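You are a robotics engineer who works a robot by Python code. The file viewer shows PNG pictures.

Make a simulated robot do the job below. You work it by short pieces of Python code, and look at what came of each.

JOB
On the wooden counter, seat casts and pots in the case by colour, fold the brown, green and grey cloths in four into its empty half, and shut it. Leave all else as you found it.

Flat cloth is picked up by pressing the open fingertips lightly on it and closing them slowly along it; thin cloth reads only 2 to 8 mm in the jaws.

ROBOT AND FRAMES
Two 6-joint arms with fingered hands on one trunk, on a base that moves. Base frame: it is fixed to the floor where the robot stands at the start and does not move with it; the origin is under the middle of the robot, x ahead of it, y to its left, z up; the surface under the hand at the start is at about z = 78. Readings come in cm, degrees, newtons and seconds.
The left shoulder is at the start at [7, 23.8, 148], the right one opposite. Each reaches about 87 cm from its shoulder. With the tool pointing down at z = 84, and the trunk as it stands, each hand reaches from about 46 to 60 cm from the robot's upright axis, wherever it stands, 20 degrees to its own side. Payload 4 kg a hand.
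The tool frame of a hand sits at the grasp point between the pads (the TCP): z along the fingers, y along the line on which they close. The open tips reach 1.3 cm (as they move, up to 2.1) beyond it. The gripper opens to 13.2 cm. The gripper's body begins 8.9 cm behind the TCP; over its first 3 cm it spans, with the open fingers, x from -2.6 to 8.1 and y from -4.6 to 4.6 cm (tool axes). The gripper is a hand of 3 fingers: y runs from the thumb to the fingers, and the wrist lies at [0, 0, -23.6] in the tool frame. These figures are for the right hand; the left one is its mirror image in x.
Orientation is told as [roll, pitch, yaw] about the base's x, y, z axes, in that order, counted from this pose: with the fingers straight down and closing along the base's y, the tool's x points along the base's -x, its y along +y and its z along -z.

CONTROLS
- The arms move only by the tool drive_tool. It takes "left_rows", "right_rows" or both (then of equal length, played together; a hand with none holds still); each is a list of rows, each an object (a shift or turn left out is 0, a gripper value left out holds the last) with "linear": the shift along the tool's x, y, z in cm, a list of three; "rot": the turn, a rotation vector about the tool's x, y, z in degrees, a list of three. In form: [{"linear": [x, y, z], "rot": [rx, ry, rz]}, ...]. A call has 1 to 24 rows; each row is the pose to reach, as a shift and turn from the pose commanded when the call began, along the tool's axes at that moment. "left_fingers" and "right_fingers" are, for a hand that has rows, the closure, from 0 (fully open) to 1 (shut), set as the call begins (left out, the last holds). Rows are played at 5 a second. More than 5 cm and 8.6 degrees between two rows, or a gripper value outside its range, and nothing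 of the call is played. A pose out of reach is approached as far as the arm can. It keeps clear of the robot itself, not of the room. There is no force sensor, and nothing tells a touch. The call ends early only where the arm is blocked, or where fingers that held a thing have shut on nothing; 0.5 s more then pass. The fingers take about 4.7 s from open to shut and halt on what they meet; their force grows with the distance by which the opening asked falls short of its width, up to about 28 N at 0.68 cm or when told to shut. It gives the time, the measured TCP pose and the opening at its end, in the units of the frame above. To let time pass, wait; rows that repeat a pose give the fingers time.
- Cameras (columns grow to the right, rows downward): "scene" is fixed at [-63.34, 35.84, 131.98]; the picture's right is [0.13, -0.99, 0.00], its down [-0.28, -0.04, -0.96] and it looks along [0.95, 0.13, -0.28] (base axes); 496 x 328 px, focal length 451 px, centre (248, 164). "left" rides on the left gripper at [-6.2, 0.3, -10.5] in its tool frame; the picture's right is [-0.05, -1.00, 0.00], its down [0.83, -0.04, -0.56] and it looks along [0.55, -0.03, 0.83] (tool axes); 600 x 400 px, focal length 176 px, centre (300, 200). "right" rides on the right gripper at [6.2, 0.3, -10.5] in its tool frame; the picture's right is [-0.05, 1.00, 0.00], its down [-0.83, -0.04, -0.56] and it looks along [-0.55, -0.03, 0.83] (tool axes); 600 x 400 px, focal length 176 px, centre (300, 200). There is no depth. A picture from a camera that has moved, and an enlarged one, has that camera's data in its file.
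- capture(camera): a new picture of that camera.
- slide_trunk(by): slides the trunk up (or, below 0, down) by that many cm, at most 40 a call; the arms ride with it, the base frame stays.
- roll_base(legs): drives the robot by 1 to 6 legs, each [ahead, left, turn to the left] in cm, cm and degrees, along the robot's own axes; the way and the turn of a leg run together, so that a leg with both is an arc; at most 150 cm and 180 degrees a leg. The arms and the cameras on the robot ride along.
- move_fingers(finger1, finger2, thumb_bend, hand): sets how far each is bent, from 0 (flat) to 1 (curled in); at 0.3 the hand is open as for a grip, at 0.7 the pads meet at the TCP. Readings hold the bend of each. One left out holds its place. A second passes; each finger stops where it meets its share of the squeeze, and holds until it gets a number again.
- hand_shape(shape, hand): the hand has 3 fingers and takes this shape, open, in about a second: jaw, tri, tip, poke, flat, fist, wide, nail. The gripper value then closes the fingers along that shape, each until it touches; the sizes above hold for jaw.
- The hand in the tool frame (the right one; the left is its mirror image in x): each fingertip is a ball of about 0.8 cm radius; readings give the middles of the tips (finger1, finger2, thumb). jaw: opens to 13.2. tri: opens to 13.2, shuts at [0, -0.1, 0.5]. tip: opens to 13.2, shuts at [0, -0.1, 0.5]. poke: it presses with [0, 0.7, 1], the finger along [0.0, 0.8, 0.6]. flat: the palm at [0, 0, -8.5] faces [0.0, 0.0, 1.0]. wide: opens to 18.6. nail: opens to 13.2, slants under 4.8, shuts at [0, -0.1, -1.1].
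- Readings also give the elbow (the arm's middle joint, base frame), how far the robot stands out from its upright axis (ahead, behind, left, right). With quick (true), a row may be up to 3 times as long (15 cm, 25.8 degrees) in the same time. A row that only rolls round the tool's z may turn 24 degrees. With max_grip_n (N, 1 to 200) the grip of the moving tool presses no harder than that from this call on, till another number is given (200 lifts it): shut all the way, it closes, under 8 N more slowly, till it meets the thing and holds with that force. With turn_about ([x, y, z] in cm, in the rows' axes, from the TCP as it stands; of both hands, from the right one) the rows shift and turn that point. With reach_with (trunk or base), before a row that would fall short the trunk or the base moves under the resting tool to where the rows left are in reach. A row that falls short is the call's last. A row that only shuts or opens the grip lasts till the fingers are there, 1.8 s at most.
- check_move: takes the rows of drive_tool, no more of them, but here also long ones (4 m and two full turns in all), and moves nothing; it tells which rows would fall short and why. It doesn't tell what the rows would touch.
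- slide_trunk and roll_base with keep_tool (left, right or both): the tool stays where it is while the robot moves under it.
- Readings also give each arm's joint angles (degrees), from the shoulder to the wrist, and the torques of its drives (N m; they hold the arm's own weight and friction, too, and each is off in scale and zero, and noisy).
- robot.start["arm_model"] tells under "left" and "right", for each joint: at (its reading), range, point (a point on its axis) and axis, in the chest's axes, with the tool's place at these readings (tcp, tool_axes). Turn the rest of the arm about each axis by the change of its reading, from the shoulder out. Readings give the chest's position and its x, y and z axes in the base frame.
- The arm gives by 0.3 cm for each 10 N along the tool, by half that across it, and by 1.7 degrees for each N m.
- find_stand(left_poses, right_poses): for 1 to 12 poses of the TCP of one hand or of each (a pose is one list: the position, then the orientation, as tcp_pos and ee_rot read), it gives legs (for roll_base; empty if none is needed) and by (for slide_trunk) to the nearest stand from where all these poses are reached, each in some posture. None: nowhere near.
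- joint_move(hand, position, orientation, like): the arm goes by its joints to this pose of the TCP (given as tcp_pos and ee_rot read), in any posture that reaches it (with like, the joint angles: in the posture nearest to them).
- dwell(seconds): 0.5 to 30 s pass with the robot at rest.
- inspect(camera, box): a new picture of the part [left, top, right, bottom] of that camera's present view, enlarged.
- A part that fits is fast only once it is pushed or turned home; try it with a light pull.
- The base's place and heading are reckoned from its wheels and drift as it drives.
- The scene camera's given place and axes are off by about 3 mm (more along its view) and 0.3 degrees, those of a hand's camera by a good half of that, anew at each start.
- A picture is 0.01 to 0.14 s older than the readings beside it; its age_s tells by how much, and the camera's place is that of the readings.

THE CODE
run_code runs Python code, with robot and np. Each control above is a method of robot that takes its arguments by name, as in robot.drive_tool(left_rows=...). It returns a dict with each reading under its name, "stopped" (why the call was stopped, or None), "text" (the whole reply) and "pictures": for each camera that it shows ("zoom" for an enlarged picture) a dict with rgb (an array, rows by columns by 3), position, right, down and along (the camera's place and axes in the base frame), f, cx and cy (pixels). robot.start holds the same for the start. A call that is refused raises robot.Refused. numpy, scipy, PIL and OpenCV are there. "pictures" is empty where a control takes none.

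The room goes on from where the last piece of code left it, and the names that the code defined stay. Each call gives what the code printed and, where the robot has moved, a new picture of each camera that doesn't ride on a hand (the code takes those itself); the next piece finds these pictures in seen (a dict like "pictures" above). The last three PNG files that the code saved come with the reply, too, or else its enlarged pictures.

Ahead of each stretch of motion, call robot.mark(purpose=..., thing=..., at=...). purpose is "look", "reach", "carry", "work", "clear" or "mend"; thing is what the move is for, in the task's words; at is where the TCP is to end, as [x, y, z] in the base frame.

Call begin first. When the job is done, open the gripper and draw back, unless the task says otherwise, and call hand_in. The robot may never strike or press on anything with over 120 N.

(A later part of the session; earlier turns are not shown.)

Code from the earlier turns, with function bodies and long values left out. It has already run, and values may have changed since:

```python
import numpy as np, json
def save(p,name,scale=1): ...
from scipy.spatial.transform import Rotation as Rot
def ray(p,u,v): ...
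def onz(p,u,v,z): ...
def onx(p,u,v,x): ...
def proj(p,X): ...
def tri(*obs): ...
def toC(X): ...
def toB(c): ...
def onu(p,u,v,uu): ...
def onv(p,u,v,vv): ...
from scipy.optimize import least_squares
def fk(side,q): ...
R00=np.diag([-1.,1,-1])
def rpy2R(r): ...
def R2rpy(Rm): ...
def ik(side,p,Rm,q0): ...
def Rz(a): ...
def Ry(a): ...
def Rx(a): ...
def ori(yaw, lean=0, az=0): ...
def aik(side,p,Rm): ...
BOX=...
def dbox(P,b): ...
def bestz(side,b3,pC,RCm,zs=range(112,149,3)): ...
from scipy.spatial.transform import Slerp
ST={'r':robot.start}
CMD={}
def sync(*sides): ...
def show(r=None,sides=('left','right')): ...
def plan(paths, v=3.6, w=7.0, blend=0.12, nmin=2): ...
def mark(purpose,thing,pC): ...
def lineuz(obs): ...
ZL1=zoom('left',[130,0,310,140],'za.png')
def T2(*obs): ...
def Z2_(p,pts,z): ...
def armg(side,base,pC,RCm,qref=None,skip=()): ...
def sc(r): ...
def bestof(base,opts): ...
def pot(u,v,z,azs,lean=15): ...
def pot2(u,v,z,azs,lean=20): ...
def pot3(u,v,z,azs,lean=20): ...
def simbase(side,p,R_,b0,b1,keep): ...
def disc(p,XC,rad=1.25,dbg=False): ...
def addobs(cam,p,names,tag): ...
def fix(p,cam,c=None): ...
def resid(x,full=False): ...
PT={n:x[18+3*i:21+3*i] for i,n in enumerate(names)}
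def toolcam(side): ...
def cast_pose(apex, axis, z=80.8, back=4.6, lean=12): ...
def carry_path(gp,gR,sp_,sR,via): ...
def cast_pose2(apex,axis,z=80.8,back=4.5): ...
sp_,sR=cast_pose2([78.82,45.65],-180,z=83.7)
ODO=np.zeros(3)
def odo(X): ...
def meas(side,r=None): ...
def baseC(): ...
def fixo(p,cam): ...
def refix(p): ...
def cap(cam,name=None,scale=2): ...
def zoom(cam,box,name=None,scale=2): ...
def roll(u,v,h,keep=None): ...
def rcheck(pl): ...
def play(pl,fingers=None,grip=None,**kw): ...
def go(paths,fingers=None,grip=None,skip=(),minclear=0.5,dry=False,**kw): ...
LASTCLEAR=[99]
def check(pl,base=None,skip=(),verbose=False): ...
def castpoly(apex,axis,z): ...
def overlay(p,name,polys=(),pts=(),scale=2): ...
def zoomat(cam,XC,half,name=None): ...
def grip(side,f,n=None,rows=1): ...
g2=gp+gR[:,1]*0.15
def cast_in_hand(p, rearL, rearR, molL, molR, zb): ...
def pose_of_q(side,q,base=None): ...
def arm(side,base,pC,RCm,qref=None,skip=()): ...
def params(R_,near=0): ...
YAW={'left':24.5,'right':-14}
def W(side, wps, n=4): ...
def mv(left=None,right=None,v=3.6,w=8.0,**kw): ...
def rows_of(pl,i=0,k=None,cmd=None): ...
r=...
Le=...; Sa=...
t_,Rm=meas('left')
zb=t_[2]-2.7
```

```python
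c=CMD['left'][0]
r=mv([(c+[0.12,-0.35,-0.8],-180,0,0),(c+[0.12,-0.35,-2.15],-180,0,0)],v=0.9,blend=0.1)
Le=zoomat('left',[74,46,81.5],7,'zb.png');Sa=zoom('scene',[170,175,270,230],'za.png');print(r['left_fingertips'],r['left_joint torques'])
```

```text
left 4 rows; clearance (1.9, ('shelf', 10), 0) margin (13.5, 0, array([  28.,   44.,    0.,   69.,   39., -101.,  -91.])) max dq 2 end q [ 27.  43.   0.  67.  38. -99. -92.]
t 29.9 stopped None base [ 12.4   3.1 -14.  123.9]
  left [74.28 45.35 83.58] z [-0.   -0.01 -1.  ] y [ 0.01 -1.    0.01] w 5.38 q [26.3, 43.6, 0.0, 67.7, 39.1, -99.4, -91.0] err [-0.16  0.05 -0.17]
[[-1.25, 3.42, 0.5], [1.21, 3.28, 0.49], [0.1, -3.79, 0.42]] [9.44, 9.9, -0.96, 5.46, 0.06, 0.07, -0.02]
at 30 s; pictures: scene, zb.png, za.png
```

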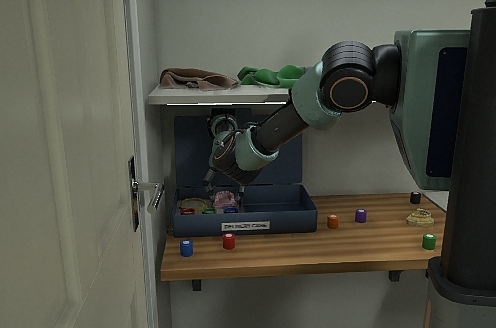

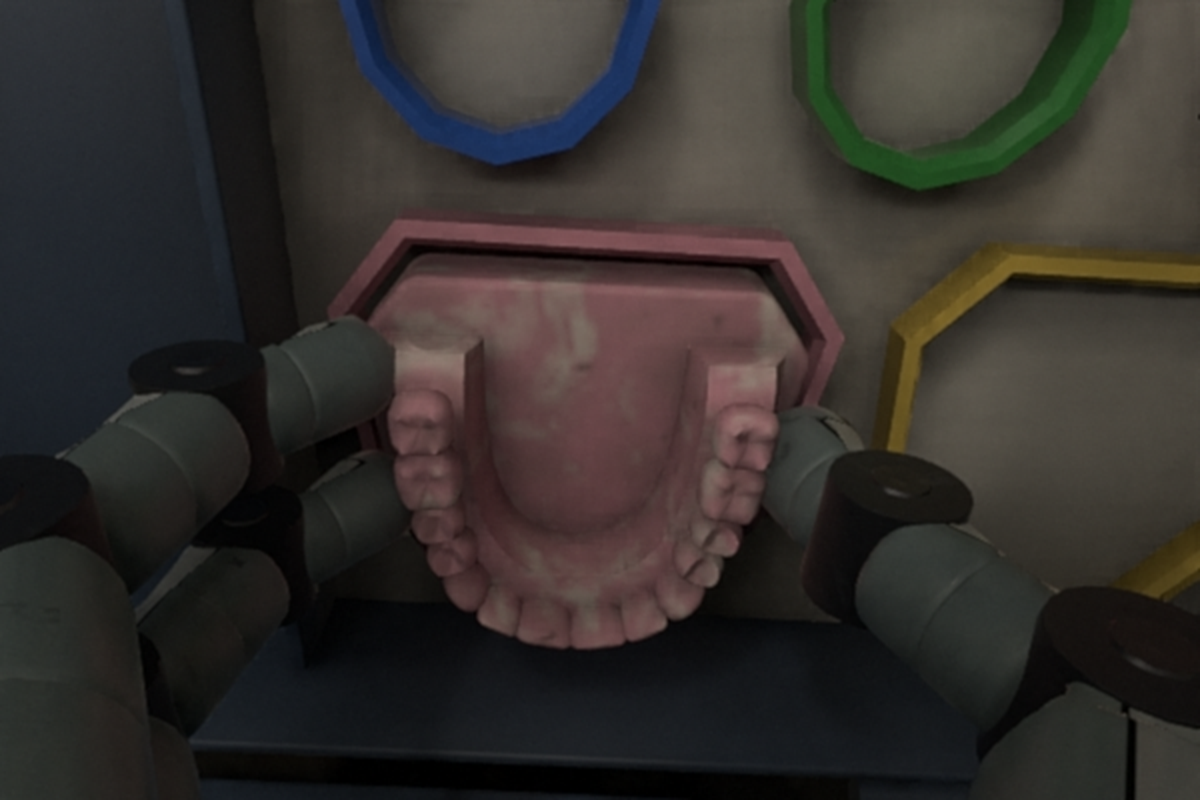

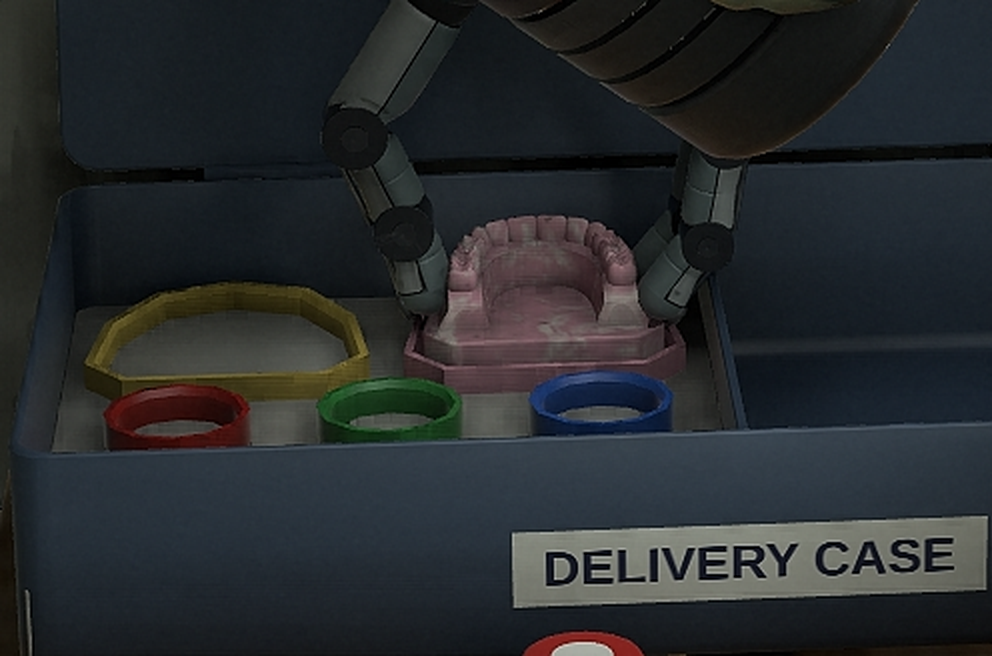

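```python
mark('clear','pink cast',[73,42,88])
grip('left',0.5)
c=CMD['left'][0]
r=mv([(c+[0,0,2.4],-180,2,0),([73.5,41,87.3],-165,16,0)],v=2.6)
Sa=zoom('scene',[170,175,270,230],'za.png')
gy,gyR=cast_pose2([60.15,-13.7],47.6,z=80.85,back=3.9);sy,syR=cast_pose2([78.85,55.25],-180,z=83.75,back=3.9)
PLACE={'sy':[(sy+[0,0,2.2],syR)],'red':pot3(51.8,45.4,82,(0,20,40,60,90)),'blue':pot3(48.9,56.1,82,(0,20,40,60,90)),'so':pot3(62.9,56.5,86,(30,45)),'sr':pot3(68.2,56.5,86,(30,45)),'sk':pot3(62.9,44.1,86,(15,30)),'orange':pot3(61.8,15.3,82,(-60,-40,-20,0)),'purple':pot3(65,6.1,82,(-70,-45,-20))}
res=[]
for bu in range(6,24,2):
  for bv in range(-9,13,3):
    for h in range(-15,26,5):
        s_={k:round(bestof((bu,bv,h,124),o)[0],1) for k,o in PLACE.items()}
        res.append((sum(max(min(x,1.2),-3) for x in s_.values()),bu,bv,h,s_))
res.sort(key=lambda x:-x[0])
for r_ in res[:10]: print(r_)
PICK={'yel':[(gy+[0,0,4],gyR)],'green':pot3(47.2,-6,82,(-90,-60,-30,0)),'black':pot3(78,-16.3,82,(-60,-30,0))}
for k in PICK:
    res=[]
    for bu in range(0,20,2):
      for bv in range(-24,7,3):
        for h in range(-45,6,5):
            s_=bestof((bu,bv,h,124),PICK[k])
            if s_[0]>2: res.append((round(np.hypot(bu-14,bv-0)+abs(h-3)*.5,1),bu,bv,h,s_))
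    print(k,sorted(res)[:6])
```

```text
t 31.0 left w 6.53 tips [[-1.17, 3.97, 0.49], [1.25, 3.99, 0.6], [0.0, -4.27, 0.43]] pos [74.26 45.39 83.54]
left 5 rows; clearance (1.0, ('shelf', 10), 2) margin (15.1, 0, array([  26.,   45.,    0.,   70.,   40., -100.,  -90.])) max dq 11 end q [  8.  54.   0.  95.  50. -85. -57.]
t 32.4 stopped None base [ 12.4   3.1 -14.  123.9]
  left [73.35 41.07 87.11] z [ 0.27  0.   -0.96] y [ 0.25 -0.96  0.07] w 6.6 q [7.3, 54.7, 0.0, 95.3, 50.3, -85.2, -56.6] err [-0.15  0.07 -0.19]
(5.3999999999999995, 6, -9, -5, {'sy': -99, 'red': 6.9, 'blue': 3.2, 'so': 2.9, 'sr': 1.9, 'sk': 2.9, 'orange': 5.5, 'purple': 6.9})
(5.3999999999999995, 6, -6, -5, {'sy': -99, 'red': 7.2, 'blue': 3.2, 'so': 2.9, 'sr': 2.9, 'sk': 2.9, 'orange': 5.5, 'purple': 6.9})
(5.3999999999999995, 6, -6, 0, {'sy': -99, 'red': 7.2, 'blue': 3.5, 'so': 2.9, 'sr': 2.9, 'sk': 2.9, 'orange': 4.8, 'purple': 6.9})
(5.3999999999999995, 6, -6, 5, {'sy': -99, 'red': 7.8, 'blue': 3.5, 'so': 2.9, 'sr': 1.4, 'sk': 2.9, 'orange': 4.3, 'purple': 2.4})
(5.3999999999999995, 6, -3, -5, {'sy': -99, 'red': 4.5, 'blue': 3.2, 'so': 2.9, 'sr': 2.9, 'sk': 2.9, 'orange': 5.5, 'purple': 6.9})
(5.3999999999999995, 6, -3, 0, {'sy': -99, 'red': 6.9, 'blue': 3.2, 'so': 2.9, 'sr': 2.9, 'sk': 2.9, 'orange': 4.3, 'purple': 3.4})
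(5.3999999999999995, 8, -9, -5, {'sy': -99, 'red': 6.3, 'blue': 3.2, 'so': 2.9, 'sr': 2.9, 'sk': 2.9, 'orange': 5.5, 'purple': 6.9})
(5.3999999999999995, 8, -9, 0, {'sy': -99, 'red': 7.6, 'blue': 3.5, 'so': 2.9, 'sr': 2.5, 'sk': 2.9, 'orange': 5.5, 'purple': 6.8})
(5.3999999999999995, 8, -6, -5, {'sy': -99, 'red': 6.1, 'blue': 3.2, 'so': 2.9, 'sr': 2.9, 'sk': 2.9, 'orange': 5.5, 'purple': 6.6})
(5.3999999999999995, 8, -6, 0, {'sy': -99, 'red': 6.9, 'blue': 3.5, 'so': 2.9, 'sr': 2.9, 'sk': 2.9, 'orange': 4.8, 'purple': 5.1})
yel [(np.float64(23.9), 2, -3, -20, (2.1, 0)), (np.float64(24.0), 2, -9, -15, (2.6, 0)), (np.float64(24.2), 0, -6, -15, (2.6, 0)), (np.float64(24.5), 0, -15, -5, (2.1, 0)), (np.float64(24.9), 0, -12, -10, (2.6, 0)), (np.float64(24.9), 2, -6, -20, (2.6, 0))]
green [(np.float64(20.7), 12, -9, -20, (2.65, 0)), (np.float64(21.2), 10, -6, -25, (3.45, 0)), (np.float64(21.3), 10, -9, -20, (2.65, 0)), (np.float64(21.5), 6, -6, -20, (2.05, 0)), (np.float64(21.5), 10, -3, -30, (4.3, 0)), (np.float64(22.3), 8, -9, -20, (2.7, 0))]
black [(np.float64(13.5), 12, 0, -20, (3.95, 0)), (np.float64(13.7), 10, -6, -10, (2.1, 0)), (np.float64(14.0), 10, -3, -15, (3.3, 0)), (np.float64(14.0), 14, 0, -25, (5.3, 0)), (np.float64(14.5), 14, -3, -20, (3.0, 0)), (np.float64(15.1), 12, -3, -20, (5.1, 0))]
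at 32 s; pictures: scene, za.png
```

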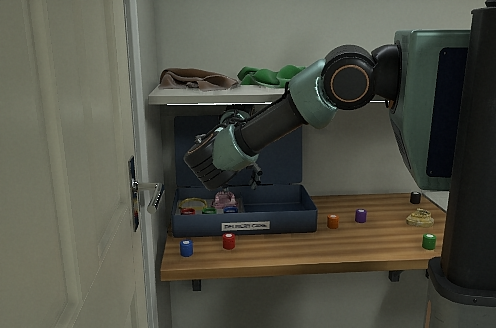

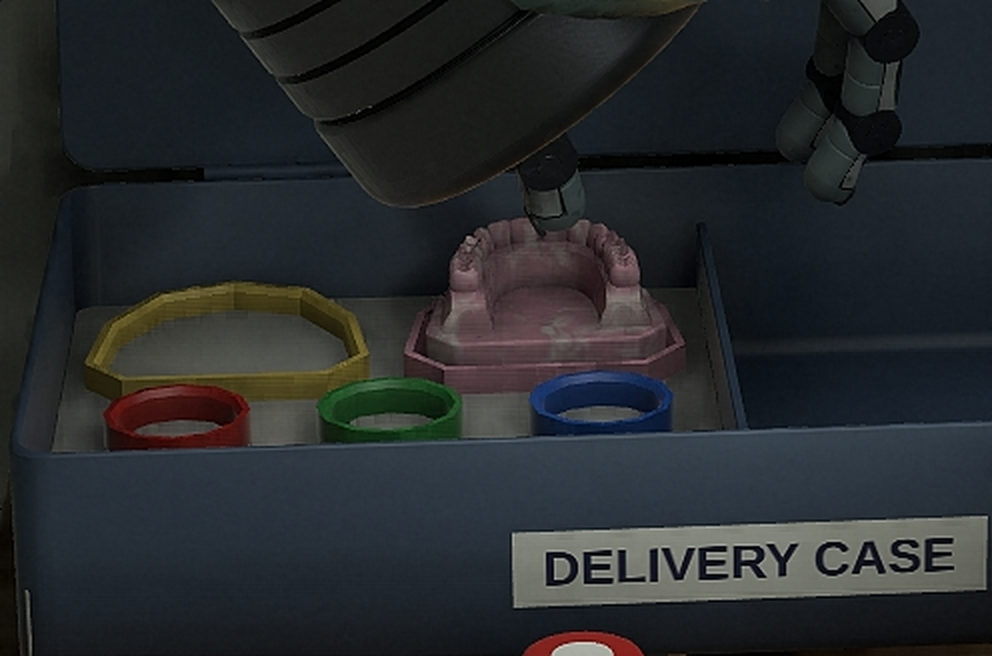

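```python
mark('reach','yellow cast',gy)
r=roll(3,-8.5,-15);show()
r=mv([([64,14,86.6],-80,14,0),([63.5,-4,85.8],20,4,0),(gy+[0,0,4.3],47.6,0,0)],fingers={'left':0.36},w=8.1)
if r:
    Lb=zoomat('left',gy-[0,0,1],7)
    overlay(Lb,'l1.png',[castpoly([60.15,-13.7],47.6,78),castpoly([60.15,-13.7],47.6,79.2)],[[62.18,-8.07,81.2],[65.78,-11.36,81.2]]);La=cap('left','l2.png')
```

```text
t 34.4 stopped None base [  3.1  -8.3 -15.  123.9]
  left [64.8  28.52 87.07] z [ 0.27 -0.01 -0.96] y [ 0.23 -0.97  0.08] w 6.6 q [7.2, 54.8, 0.0, 95.2, 50.7, -85.0, -56.7] err [0. 0. 0.]
  right [ 41.29 -49.77  91.15] z [ 0.79 -0.21 -0.58] y [0.26 0.97 0.  ] w 13.2 q [-22.6, 33.8, 0.0, 136.1, 8.3, -56.7, -61.3] err [0. 0. 0.]
left 28 rows; clearance (1.3, ('shelf', 10), 0) margin (1.1, 27, array([  37.,  -14.,    0.,   73.,  -12., -110.,  157.])) max dq 9 end q [  37.  -14.    0.   73.  -12. -110.  157.]
t 41.2 stopped None base [  3.1  -8.2 -15.  124. ]
  left [ 62.92 -10.18  85.63] z [-0.01  0.03 -1.  ] y [-0.72  0.69  0.02] w 9.05 q [37.2, -14.0, 0.0, 72.9, -13.4, -111.3, 155.3] err [0.14 0.64 0.48]
at 41 s; pictures: scene, l1.png, l2.png
```

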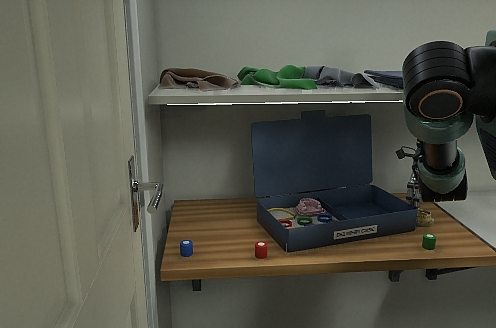

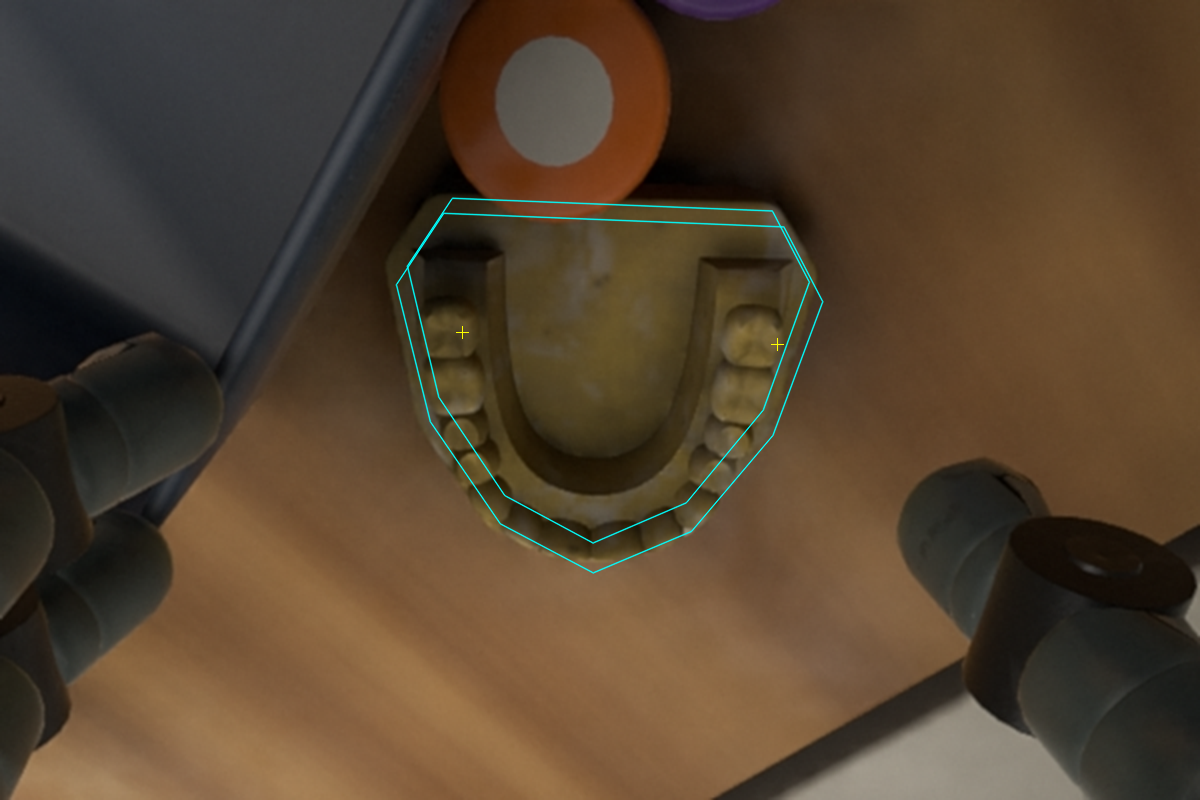

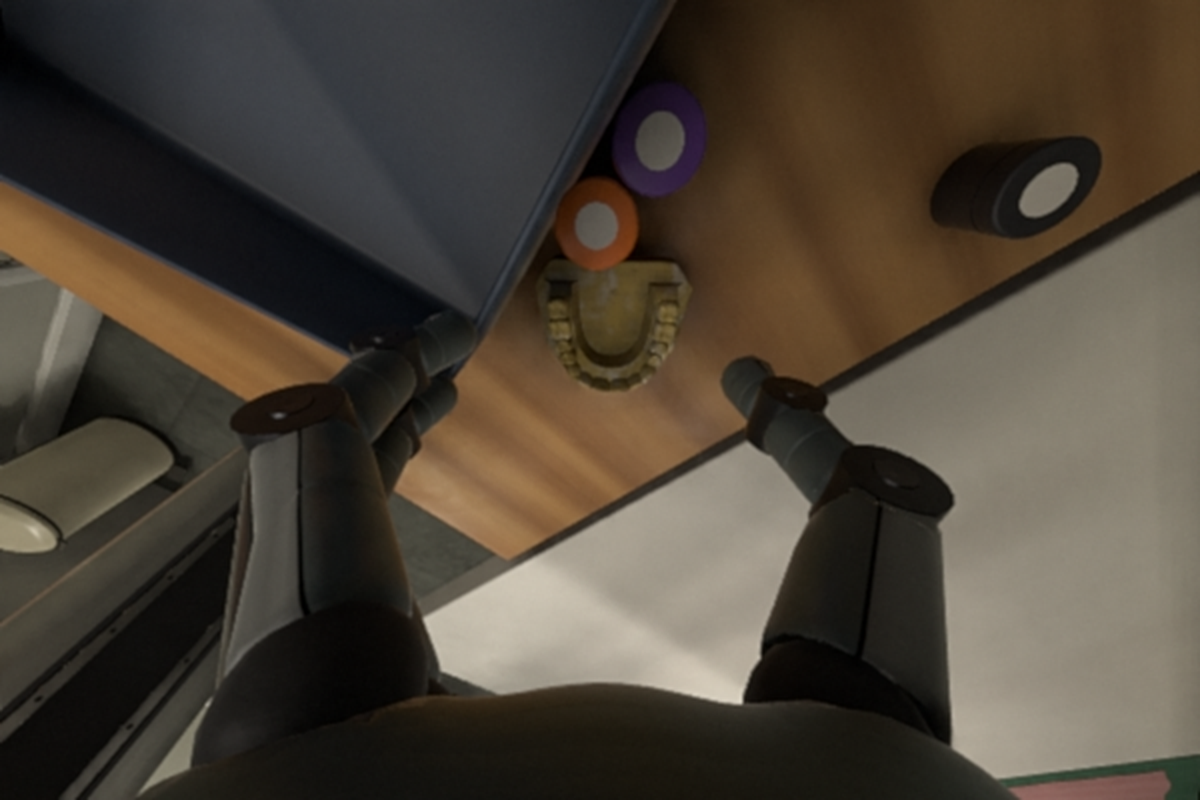

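```python
Sb=zoom('scene',[240,100,450,265],'za.png');Sc=zoom('scene',[245,180,345,260],'zb.png');Rb_=cap('right','r1.png')
print(ST['r']['left_fingertips']);t_,Rm=meas('left');print([t_+Rm@np.array(x) for x in ST['r']['left_fingertips']])
for n in ('black',):
    d=disc(La,PT[n]);print(n,toC(onz(La,*d[0],81.32))-PT[n])
print('orange,purple',Z2_(La,[(596,225),(660,140)],81.32))
print('case rim',Z2_(La,[(672,5),(560,205),(478,335),(350,352),(0,183)],84.75))
```

```text
[[-1.18, 5.04, 0.56], [1.18, 5.91, 0.37], [-0.08, -5.11, 0.45]]
[array([60.08, -5.84, 85.2 ]), array([57.82, -6.95, 85.38]), array([ 66.67, -13.63,  85.07])]
black [0.11 0.36 0.  ]
orange,purple [[65.39 -6.51 81.32]
 [68.69 -5.95 81.32]]
case rim [[69.82 -4.08 84.75]
 [65.27 -5.26 84.75]
 [60.45 -6.24 84.75]
 [56.46 -3.73 84.75]
 [53.71  5.28 84.75]]
at 41 s; pictures: za.png, zb.png, r1.png
```

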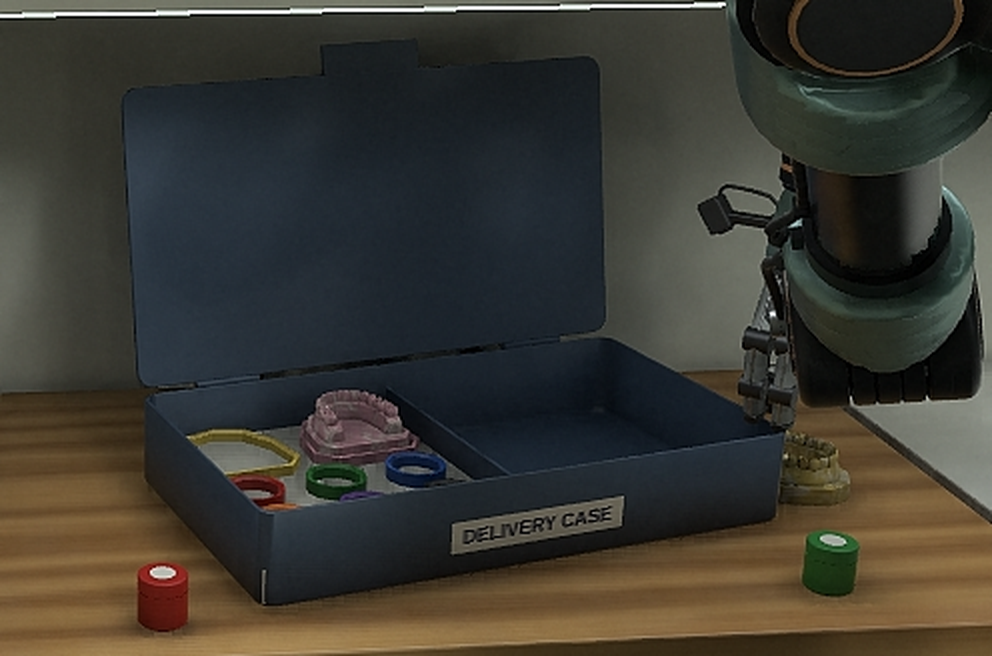

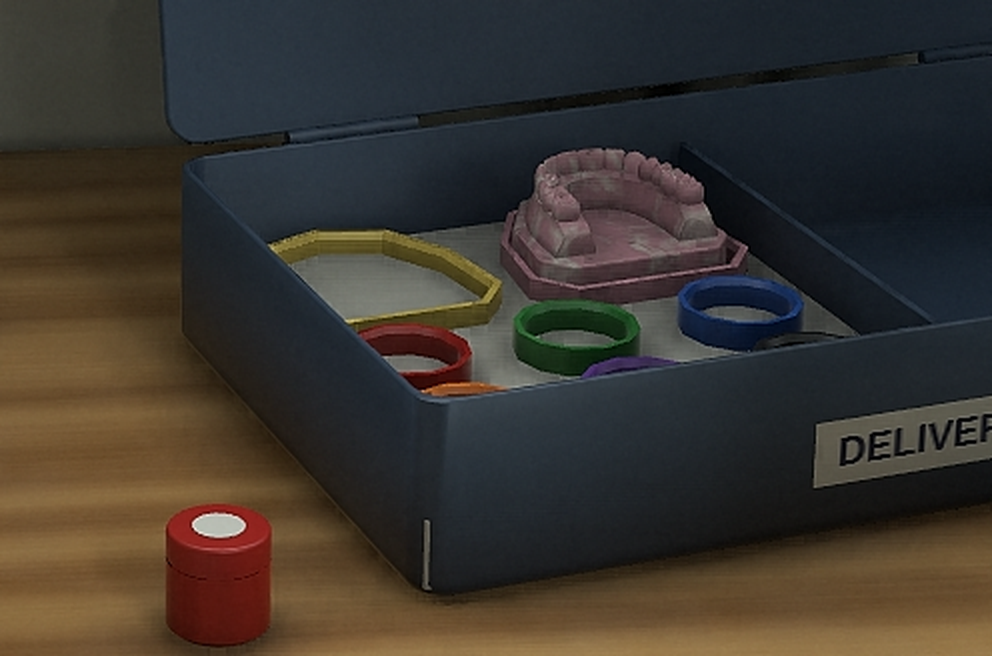

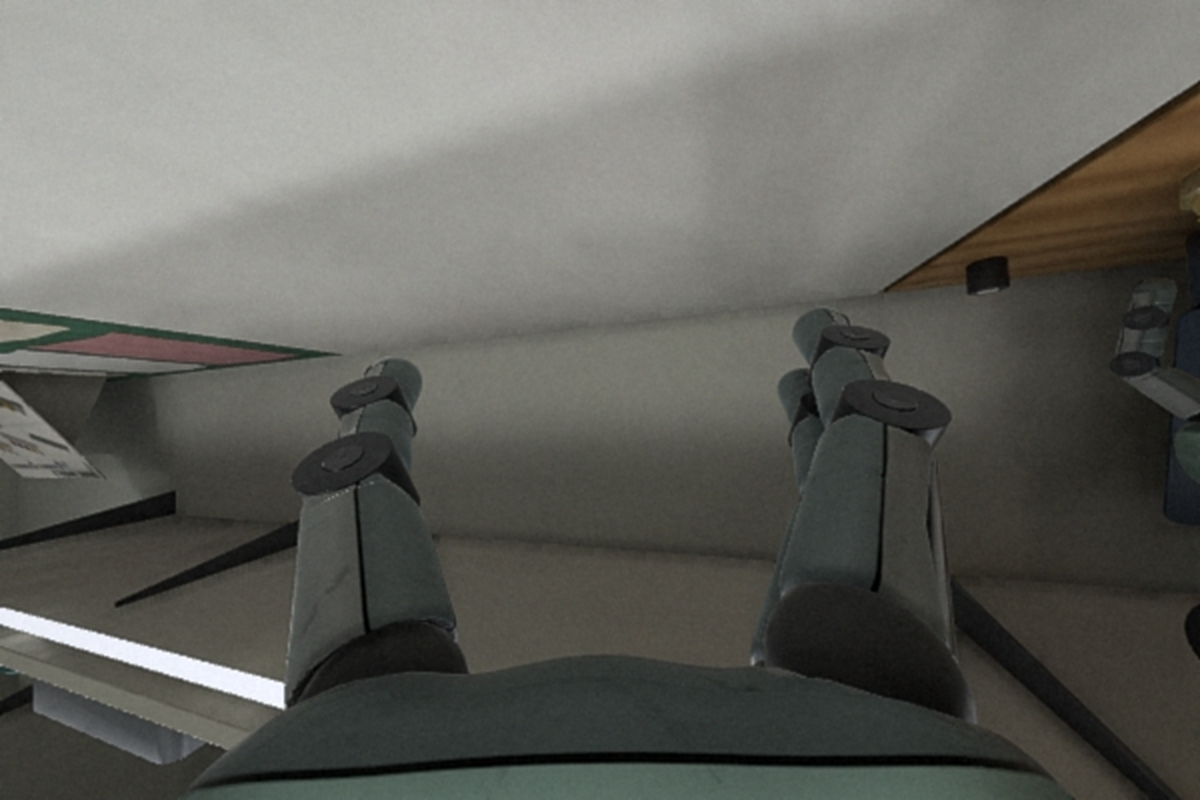

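```python
# case frame = counter frame as the case stood at the start; CASE=(du,dv,dyaw) about its middle
CC=np.array([69.8,40.7,0]);CASE=np.zeros(3)
def cw(X,c=None):
    c=CASE if c is None else c;return (np.array(X,float)-CC)@Rz(c[2]).T+CC+[c[0],c[1],0]
print('rings (ZL1, floor)',Z2_(ZL1,[(289,312),(570,322),(845,332),(309,557),(579,562),(844,572)],81.88))
# outer top vertices for ring size
print(Z2_(ZL1,[(281,205),(195,303),(305,418),(385,310),(843,228),(750,331),(848,437),(938,335),(845,477),(755,571),(855,667),(933,570),(303,456),(219,552),(324,657),(403,560),(576,467),(488,563),(585,660),(672,565),(563,216),(474,320),(580,428),(665,322)],81.88).reshape(6,4,3).mean(axis=1))
LM={'yFL':[71.26,58.39,81.56],'yFR':[71.3,52.1,81.56],'yR':[72.75,50.98,81.56],'pR':[72.8,41.39,81.56],'pFL':[71.27,48.72,81.56],'yA':[79.48,55.19,81.56],'red':[68.16,56.53,81.88],'green':[68.2,50.33,81.88],'blue':[68.21,44.13,81.88]}
ob=[('yFR',481,303),('yR',503,284),('pR',748,245),('pFL',531,281),('green',577,320),('blue',741,296),('red',408,345)]
for k,u,v in ob: print(k,toC(onz(Sc,u/2,v/2,LM[k][2])))
def fitcase(pairs,x0=None):
    f=lambda c:np.concatenate([(cw(a_,c)-b_)[:2] for a_,b_ in pairs]);s_=least_squares(f,CASE if x0 is None else x0);return s_.x,s_.fun
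ODO[:]=ODO+[-0.11,-0.36,0];La=refix(La);Lb=refix(Lb)
pairs=[(LM[k],toC(onz(Sc,u/2,v/2,LM[k][2]))) for k,u,v in ob]
print('corners',Z2_(Sb,[(268,606),(776,518)],78),Z2_(Sb,[(146,397),(612,338),(268,513)],84.75))
print(fitcase(pairs))
print('rim',Z2_(La,[(672,5),(560,205),(478,335),(350,352),(0,183)],84.75))
print('red pot',toC(onz(Sc,219/2,525/2,81.32)),'green',toC(onz(Sb,833/2,541/2,81.32)))
```

```text
rings (ZL1, floor) [[68.17 56.54 81.88]
 [68.19 50.3  81.88]
 [68.21 44.12 81.88]
 [63.08 56.56 81.88]
 [63.17 50.34 81.88]
 [63.15 44.18 81.88]]
[[68.22 56.48 81.88]
 [68.17 44.13 81.88]
 [63.16 44.11 81.88]
 [63.08 56.48 81.88]
 [63.12 50.31 81.88]
 [68.18 50.29 81.88]]
yFR [61.76 26.83 81.56]
yR [63.34 25.78 81.56]
pR [66.07 16.44 81.56]
pFL [63.52 24.76 81.56]
green [59.32 24.   81.88]
blue [60.84 18.   81.88]
red [57.77 30.   81.88]
corners [[47.72 30.66 78.  ]
 [57.6  -7.2  78.  ]] [[67.7  36.49 84.75]
 [77.37 -1.86 84.75]
 [47.1  30.91 84.75]]
(array([ -6.34, -25.34,  15.19]), array([ 0.15, -0.07,  0.27,  0.28,  0.1 ,  0.37, -0.74, -1.27,  0.07,  0.23,  0.19,  0.25, -0.05,  0.21]))
rim [[69.71 -4.44 84.75]
 [65.16 -5.62 84.75]
 [60.34 -6.6  84.75]
 [56.35 -4.09 84.75]
 [53.6   4.92 84.75]]
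red pot [46.37 37.55 81.32] green [47.04 -5.89 81.32]
at 41 s; pictures: none, as the robot has not moved
```

```python
pairs=[p_ for p_,o in zip(pairs,ob) if o[0]!='pFL']
pairs=[(np.array(LM[k]),b_) for (k,_,_),(a_,b_) in zip([o for o in ob if o[0]!='pFL'],pairs)]
CASE[:]=fitcase(pairs)[0];print(CASE)
SEAT={'red':(68.19,56.5),'green':(68.19,50.3),'blue':(68.19,44.12),'orange':(63.12,56.5),'purple':(63.12,50.3),'black':(63.12,44.12)}
POS={'red':[46.37,37.55],'blue':[48.84,56.08],'green':[47.16,-5.95],'black':[78.02,-16.26]}
for n,uv in (('orange',(596,225)),('purple',(660,140))): POS[n]=list(Z2_(La,[uv],81.32)[0][:2])
SEATED=set();CASTS={'pink':'in','yellow':([60.15,-13.7],47.6)};LID=[100.]
HELD={'left':[],'right':[]}
ROOM={k:v for k,v in BOX.items() if k not in ('lid','case')}
EXTRA={}
def world():
    o={k:(np.eye(3),np.zeros(3),np.array(b[0],float),np.array(b[1],float)) for k,b in {**ROOM,**EXTRA}.items()}
    Rc=Rz(CASE[2]);tc=cw([0,0,0])
    def cb(n,lo,hi): o[n]=(Rc,tc,np.array(lo,float),np.array(hi,float))
    cb('cfront',[58.4,20.8,78],[58.8,60.6,84.75]);cb('cback',[80.6,20.8,78],[81,60.6,84.75]);cb('cleft',[58.4,60.2,78],[81,60.6,84.75]);cb('cright',[58.4,20.8,78],[81,21.2,84.75])
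    cb('divider',[58.4,40.2,78],[81,40.6,82.5]);cb('insert',[58.4,40.6,78],[81,60.6,81.9]);cb('cfloor',[58.4,20.8,78],[81,60.6,78.4])
    o['lid']=(Rc@Ry(LID[0]-180+180),cw([81.0,40.7,85.0]),np.array([-24.5,-19.9,-.3]),np.array([0,19.9,.3]))
    for n,p in POS.items():
        if n not in SEATED and p is not None: o['pot_'+n]=('cyl',np.array([p[0],p[1],0]),1.55,(78,81.35))
    for n in SEATED: o['pot_'+n]=('cyl',cw([*SEAT[n],0]),1.55,(80.9,84.25))
    for n,c in CASTS.items():
        if c=='in': vv=45.65 if n=='pink' else 55.25;cb('cast_'+n,[72.6,vv-3,80.9],[78.4,vv+3,84.15])
        elif c: o['cast_'+n]=(Rz(c[1]),np.array([*c[0],0]),np.array([0,-3.3,78]),np.array([6.8,3.3,81.2]))
    return o
def dobj(P,ob):
    if isinstance(ob[0],str):
        d=np.stack([np.linalg.norm(P[:,:2]-ob[1][:2],axis=1)-ob[2],np.maximum(ob[3][0]-P[:,2],P[:,2]-ob[3][1])],1)
        return np.linalg.norm(np.maximum(d,0),axis=1)+np.minimum(d.max(1),0)
    return dbox((P-ob[1])@ob[0],(ob[2],ob[3]))
def handpts(side,w):
    yt=w/2+0.85;sg=-1 if side=='left' else 1;o=[]
    df=np.interp(w,[0,5.4,8.6,13.2],[1.7,1.15,.5,-1]);dt=np.interp(w,[0,5.4,8.6,13.2],[1.3,.55,.05,-.8]);ym=np.interp(w,[0,5.4,8.6,13.2],[4.2,5.2,5.6,5.5])
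    for x,s_,d_,nm in ((1.2,1,df,'f'),(-1.2,1,df,'f'),(0,-1,dt,'th')):
        J=np.array([[x,s_*yt,.5],[x,s_*(yt+d_),-2.1],[x,s_*ym,-5.2],[x,s_*2.9,-8.5]])
        for i in range(3):
            for k in (0,.33,.67): o.append((J[i]+(J[i+1]-J[i])*k,.8+.1*(i+k),nm+str(i)))
    o+=[(np.array([0,y,-11.]),2.9,'palm') for y in (-1.8,1.8)]+[(np.array([0,0,-17.]),3.3,'neck'),(np.array([sg*6.6,0,-10.6]),1.7,'cam')]
    return o
def arm2(side,base,pC,RCm,qref=None,skip=(),ws=(8,),wd=None):
    Rb=Rz(base[2]);t=np.array([base[0],base[1],base[3]]);pC=np.array(pC,float)
    sols=[s_ for s_ in aik(side,Rb.T@(pC-t),Rb.T@RCm) if s_[0][1]<90]
    if not sols: return None
    s_=max(sols,key=lambda o:o[1]) if qref is None else min(sols,key=lambda o:np.abs(o[0]-qref).sum())
    q,mg,S_,E_,W_=s_;S_,E_,W_=[Rb@x+t for x in (S_,E_,W_)]
    pts=[(S_+(E_-S_)*k,r,'upper') for k,r in ((0,7),(.25,6.3),(.5,5.5),(.75,6))]+[(E_,7,'elbow')]+[(E_+(W_-E_)*k,r,'fore') for k,r in ((.2,5.8),(.4,5),(.55,4),(.7,4.4),(.85,4.4))]+[(W_,4.6,'wrist')]
    for w in ws: pts+=[(pC+RCm@o,r,n) for o,r,n in handpts(side,w)]
    pts+=[(pC+RCm@np.array(o),r,'held') for o,r in HELD[side]]
    P=np.array([p[0] for p in pts]);r=np.array([p[1] for p in pts]);out={}
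    for n,ob_ in (wd or world()).items():
        d=dobj(P,ob_)-r
        if skip:
            for i,p in enumerate(pts):
                if n in skip or (n,p[2]) in skip or (n,p[2][:1]) in skip: d[i]=99
        i=d.argmin();out[n]=(round(float(d[i]),2),pts[i][2])
    m=q[1]-np.interp(q[0],[15,25,35,45,55,70],[-8.8,-10.8,-14,-16.8,-20,-22])
    return q.round(0),round(float(min(mg,q[3]-22,2*m)),1),out,P,r
def arm(side,base,pC,RCm,qref=None,skip=(),ws=(5,)):
    r=arm2(side,base,pC,RCm,qref,skip,ws)
    if r is None: return None
    n=min(r[2],key=lambda k:r[2][k][0]);return r[0],r[1],r[2][n][0],(n,r[2][n][1])
def check(pl,base=None,skip=(),fingers=None,cmd=None,quiet=False,w0=None):
    base=base or baseC();ok=True;LASTCLEAR[0]=99;wd=world();allp={}
    for s in pl:
        q=np.array(ST['r'][s+'_joint angles']);wm=(99,);dq=0;worst={}
        wa=ST['r'][s+'_gripper_width'] if w0 is None else w0;wb=13.2*(1-fingers[s]) if fingers and s in fingers else wa
        seq=[(cmd or CMD)[s]]+pl[s];allp[s]=[]
        for i in range(1,len(seq)):
          for k in (.5,1):
            p=seq[i-1][0]+(seq[i][0]-seq[i-1][0])*k;R_=Slerp([0,1],Rot.from_matrix([seq[i-1][1],seq[i][1]]))(k).as_matrix()
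            st_=0.56*(i-1+k);ws=(wa+np.clip(wb-wa,-st_*.7,st_*.7),wa+np.clip(wb-wa,-st_*1.3,st_*1.3)) if wa!=wb else (wa,)
            r=arm2(s,base,p,R_,q,skip,ws,wd)
            if r is None:
                if not quiet: print(s,'row',i,'unreachable',p)
                ok=False;LASTCLEAR[0]=-99;allp[s].append(None);continue
            dq=max(dq,np.abs(r[0]-q).max());q=r[0];allp[s].append((r[3],r[4]))
            for n,(d,part) in r[2].items():
                if d<worst.get(n,(99,))[0]: worst[n]=(d,part,i)
            if r[1]<wm[0]: wm=(r[1],i,r[0])
        ws_=sorted(worst.items(),key=lambda x:x[1][0])
        if not quiet: print(s,len(pl[s]),'rows;',[(n,)+x for n,x in ws_[:4] if x[0]<3],'margin',wm,'dq',round(2*dq),'end',q)
        ok=ok and wm[0]>0
        if ws_: LASTCLEAR[0]=min(LASTCLEAR[0],ws_[0][1][0])
    return ok
def go(paths,fingers=None,grip=None,skip=(),minclear=0.4,dry=False,**kw):
    pl=plan(paths,**kw);ok=check(pl,skip=skip,fingers=fingers);t=rcheck(pl)
    if 'every row is in reach' not in t['text']: print('NOT RUN:',t['text'].split('\n')[0]);return None
    if dry: return None
    if LASTCLEAR[0]<minclear: print('NOT RUN: clearance');return None
    r=play(pl,fingers,grip);show(sides=tuple(paths));return r
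sync();YAW['left']=47
w_=world();print(w_['lid'][1]+w_['lid'][0]@np.array([-22,0,0]),cw([84.6,40.7,106.5]))
print(sorted(arm2('left',baseC(),*CMD['left'],ws=(8.6,))[2].items(),key=lambda x:x[1][0])[:4])
Sd=zoom('scene',[240,100,450,265])
def casepolys():
    return [cw([[58.4,20.8,z],[58.4,60.6,z],[81,60.6,z],[81,20.8,z]]) for z in (78,84.75)]+[cw([[58.8,40.4,82.5],[80.6,40.4,82.5]])]+[cw([[u+2.1*np.cos(a_),v+2.1*np.sin(a_),81.88] for a_ in np.linspace(0,2*np.pi,24)]) for u,v in SEAT.values()]
overlay(Sd,'za.png',casepolys(),[cw([84.6,20.8,106.5]),cw([84.6,60.6,106.5])]);overlay(La,'zb.png',casepolys())
```

```text
[ -6.54 -25.57  14.68]
[ 77.79  18.94 106.67] [ 77.58  18.88 106.5 ]
[('cright', (-0.28, 'f0')), ('cfront', (0.41, 'f0')), ('shelf', (1.83, 'wrist')), ('cast_yellow', (3.36, 'th0'))]
at 41 s; pictures: za.png, zb.png
```

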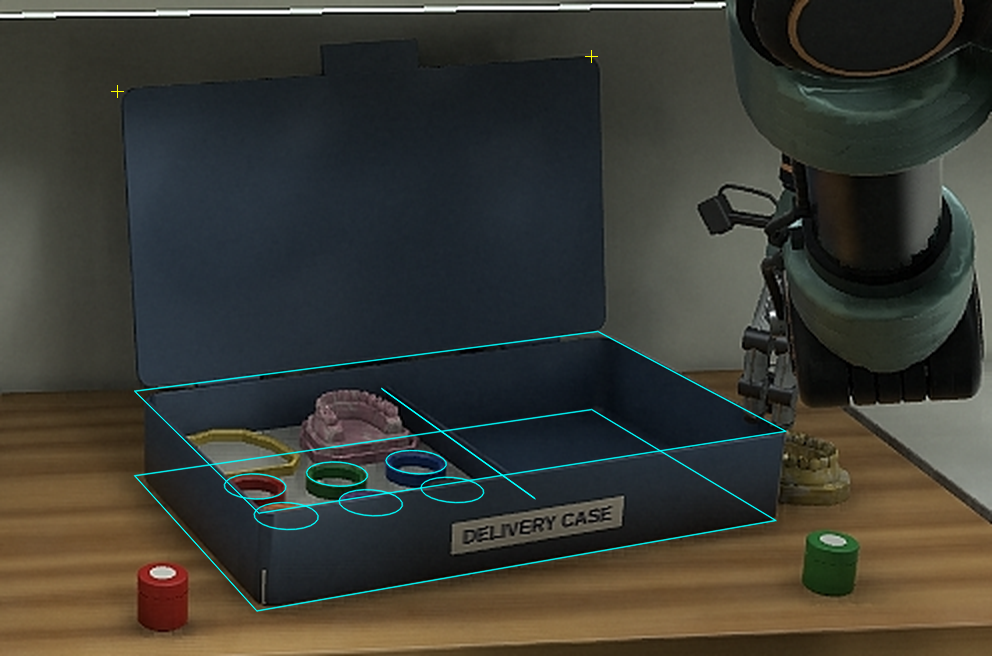

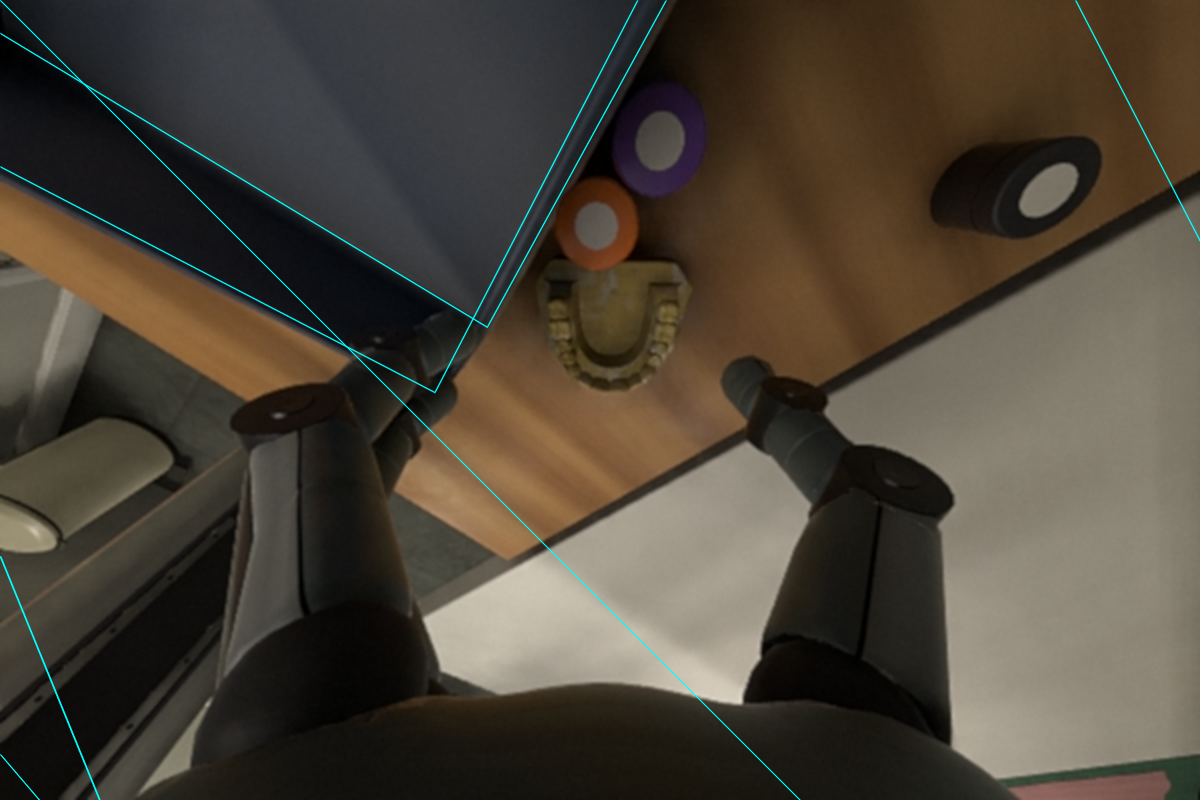

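```python
import inspect as _i
_w=world
def world():
    o=_w();Rc=Rz(CASE[2]);tc=cw([0,0,0])
    o['cback']=(Rc,tc,np.array([79.7,20.7,78]),np.array([80.1,60.6,84.75]))
    o['cright']=(Rc,tc,np.array([58.4,20.6,78]),np.array([80.1,21.0,84.75]))
    o['divider']=(Rc,tc,np.array([58.4,40.1,78]),np.array([80,40.6,83.0]))
    o['lid']=(Rc@Ry(LID[0]),cw([80.3,40.7,85.0]),np.array([-22,-19.9,-.3]),np.array([0,19.9,.3]))
    return o
def casepolys():
    return [cw([[58.4,20.7,z],[58.4,60.6,z],[80.1,60.6,z],[80.1,20.7,z]]) for z in (78,84.75)]+[cw([[58.8,40.35,83],[79.7,40.35,83]])]+[cw([[u+2.1*np.cos(a_),v+2.1*np.sin(a_),81.88] for a_ in np.linspace(0,2*np.pi,24)]) for u,v in SEAT.values()]
ROOM['shelf']=([48.3,-150,116.0],[88,62.3,118.0]);ROOM['led']=([49,-150,115.6],[52.5,60,116.1])
def pushpose(c,off=(0,0),z=80.8,lean=20): return (cw([70.9+off[0],38.55+off[1],z],c),c[2]-94.6,lean,c[2]+90-4.6)
c0=CASE.copy();c=CMD['left'][0]
ENT=[([c[0],c[1]+.3,86.8],47,0,0),(cw([69.3,29,86.8]),-60,0,0),pushpose(c0,(-1.2,-5.5),86.4,8),pushpose(c0,(-1.0,-2.5),81.2),pushpose(c0,(0,-.3))]
mv(ENT,fingers={'left':0},dry=True,v=[2,3.5,3,2.5,2],skip=(('cright','f0'),))
pl=plan({'left':W('left',ENT)},v=list(np.repeat([2,3.5,3,2.5,2],4)),w=8,blend=.3);check({'left':pl['left'][2:]},fingers={'left':0},cmd={'left':pl['left'][1]},w0=9.5)
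for k in np.linspace(0,1,5):
    ck=c0+(np.array([-.3,-.3,0])-c0)*k;p,y,l,a_=pushpose(ck);CASE[:]=ck;print(p,arm('left',baseC(),p,ori(y,l,a_),ws=(13.2,),skip=('divider',)),cw([58.4,60.6,0]))
CASE[:]=c0
```

```text
left 22 rows; [('cfront', 0.27, 'f0', 1), ('divider', 0.28, 'th0', 22), ('cback', 0.47, 'f0', 22), ('cfloor', 0.72, 'f0', 22)] margin (-1.9, 17, array([  35.,    7.,    0.,   80.,    0., -117.,   26.])) dq 10 end [  32.    8.    0.   70.  -13. -110.   17.]
NOT RUN: left hand would fall short: row 17, 18 (row 17: joint 5 at its end (1 is at the shoulder); short by 1.3 cm and 7.0 degrees; another posture of the arm reaches the last pose; with reach_with the robot looks for a place from which the rows are in reach)
left 20 rows; [('divider', 0.28, 'th0', 20), ('cback', 0.47, 'f0', 20), ('cfloor', 0.72, 'f0', 20), ('cright', 0.75, 'th0', 10)] margin (-1.9, 15, array([  35.,    7.,    0.,   80.,    0., -117.,   26.])) dq 23 end [  32.    8.    0.   70.  -13. -110.   17.]
[64.87 13.33 80.8 ] (array([  32.,    8.,    0.,   71.,  -13., -110.,   17.]), 5.1, 0.47, ('cback', 'f0')) [47.19 31.5   0.  ]
[66.31 19.55 80.8 ] (array([  32.,   16.,    0.,   69.,   -6., -106.,   11.]), 8.5, 0.47, ('cback', 'f0')) [49.83 38.81  0.  ]
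[67.74 25.78 80.8 ] (array([  32.,   23.,    0.,   65.,   -1., -102.,    5.]), 13.5, 0.47, ('cback', 'f0')) [52.53 46.05  0.  ]
[69.17 32.01 80.8 ] (array([ 34.,  29.,   0.,  58.,   4., -95.,  -3.]), 20.0, 0.47, ('cback', 'f0')) [55.29 53.21  0.  ]
[70.6  38.25 80.8 ] (array([ 39.,  34.,   0.,  46.,   6., -86., -12.]), 24.1, 0.47, ('cback', 'f0')) [58.1 60.3  0. ]
at 41 s; pictures: scene
```

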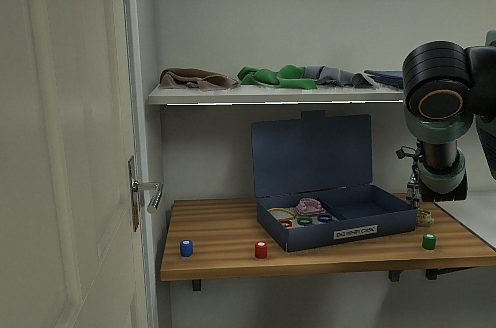

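```python
def pushpose(c,off=(0,0),z=81.1,lean=20): return (cw([70.9+off[0],38.55+off[1],z],c),c[2]-94.6,lean,c[2]+90-4.6)
ENT=[([c[0]+.1,c[1]+.3,86.9],47,0,0),(cw([69.6,29,86.9]),-50,0,0),(cw([69.8,32.5,83.6]),-70,7,60),pushpose(c0,(-0.8,-2.5),81.4),pushpose(c0,(0,-.4))]
mark('mend','case',pushpose(c0)[0])
r=mv(ENT,fingers={'left':0},v=[2,3.5,3,2.5,2],minclear=-0.3)
if r:
    La=cap('left','l1.png');Sd=zoom('scene',[240,100,450,265]);overlay(Sd,'za.png',casepolys())
```

```text
left 20 rows; [('cright', 0.2, 'f0', 1), ('cfront', 0.31, 'f0', 1), ('divider', 0.38, 'th0', 20), ('cback', 0.47, 'f0', 20)] margin (-0.1, 10, array([  36.,    0.,    0.,   79.,    0., -115.,   85.])) dq 10 end [  33.    8.    0.   71.  -13. -110.   17.]
t 45.6 stopped None base [  3.1  -8.8 -15.  123.9]
  left [64.34 12.25 80.06] z [-0.06  0.31 -0.95] y [0.98 0.2  0.  ] w 13.2 q [30.5, 7.4, 0.0, 73.0, -11.5, -110.2, 18.9] err [-0.63 -0.69 -1.04]
at 46 s; pictures: scene, l1.png, za.png
```

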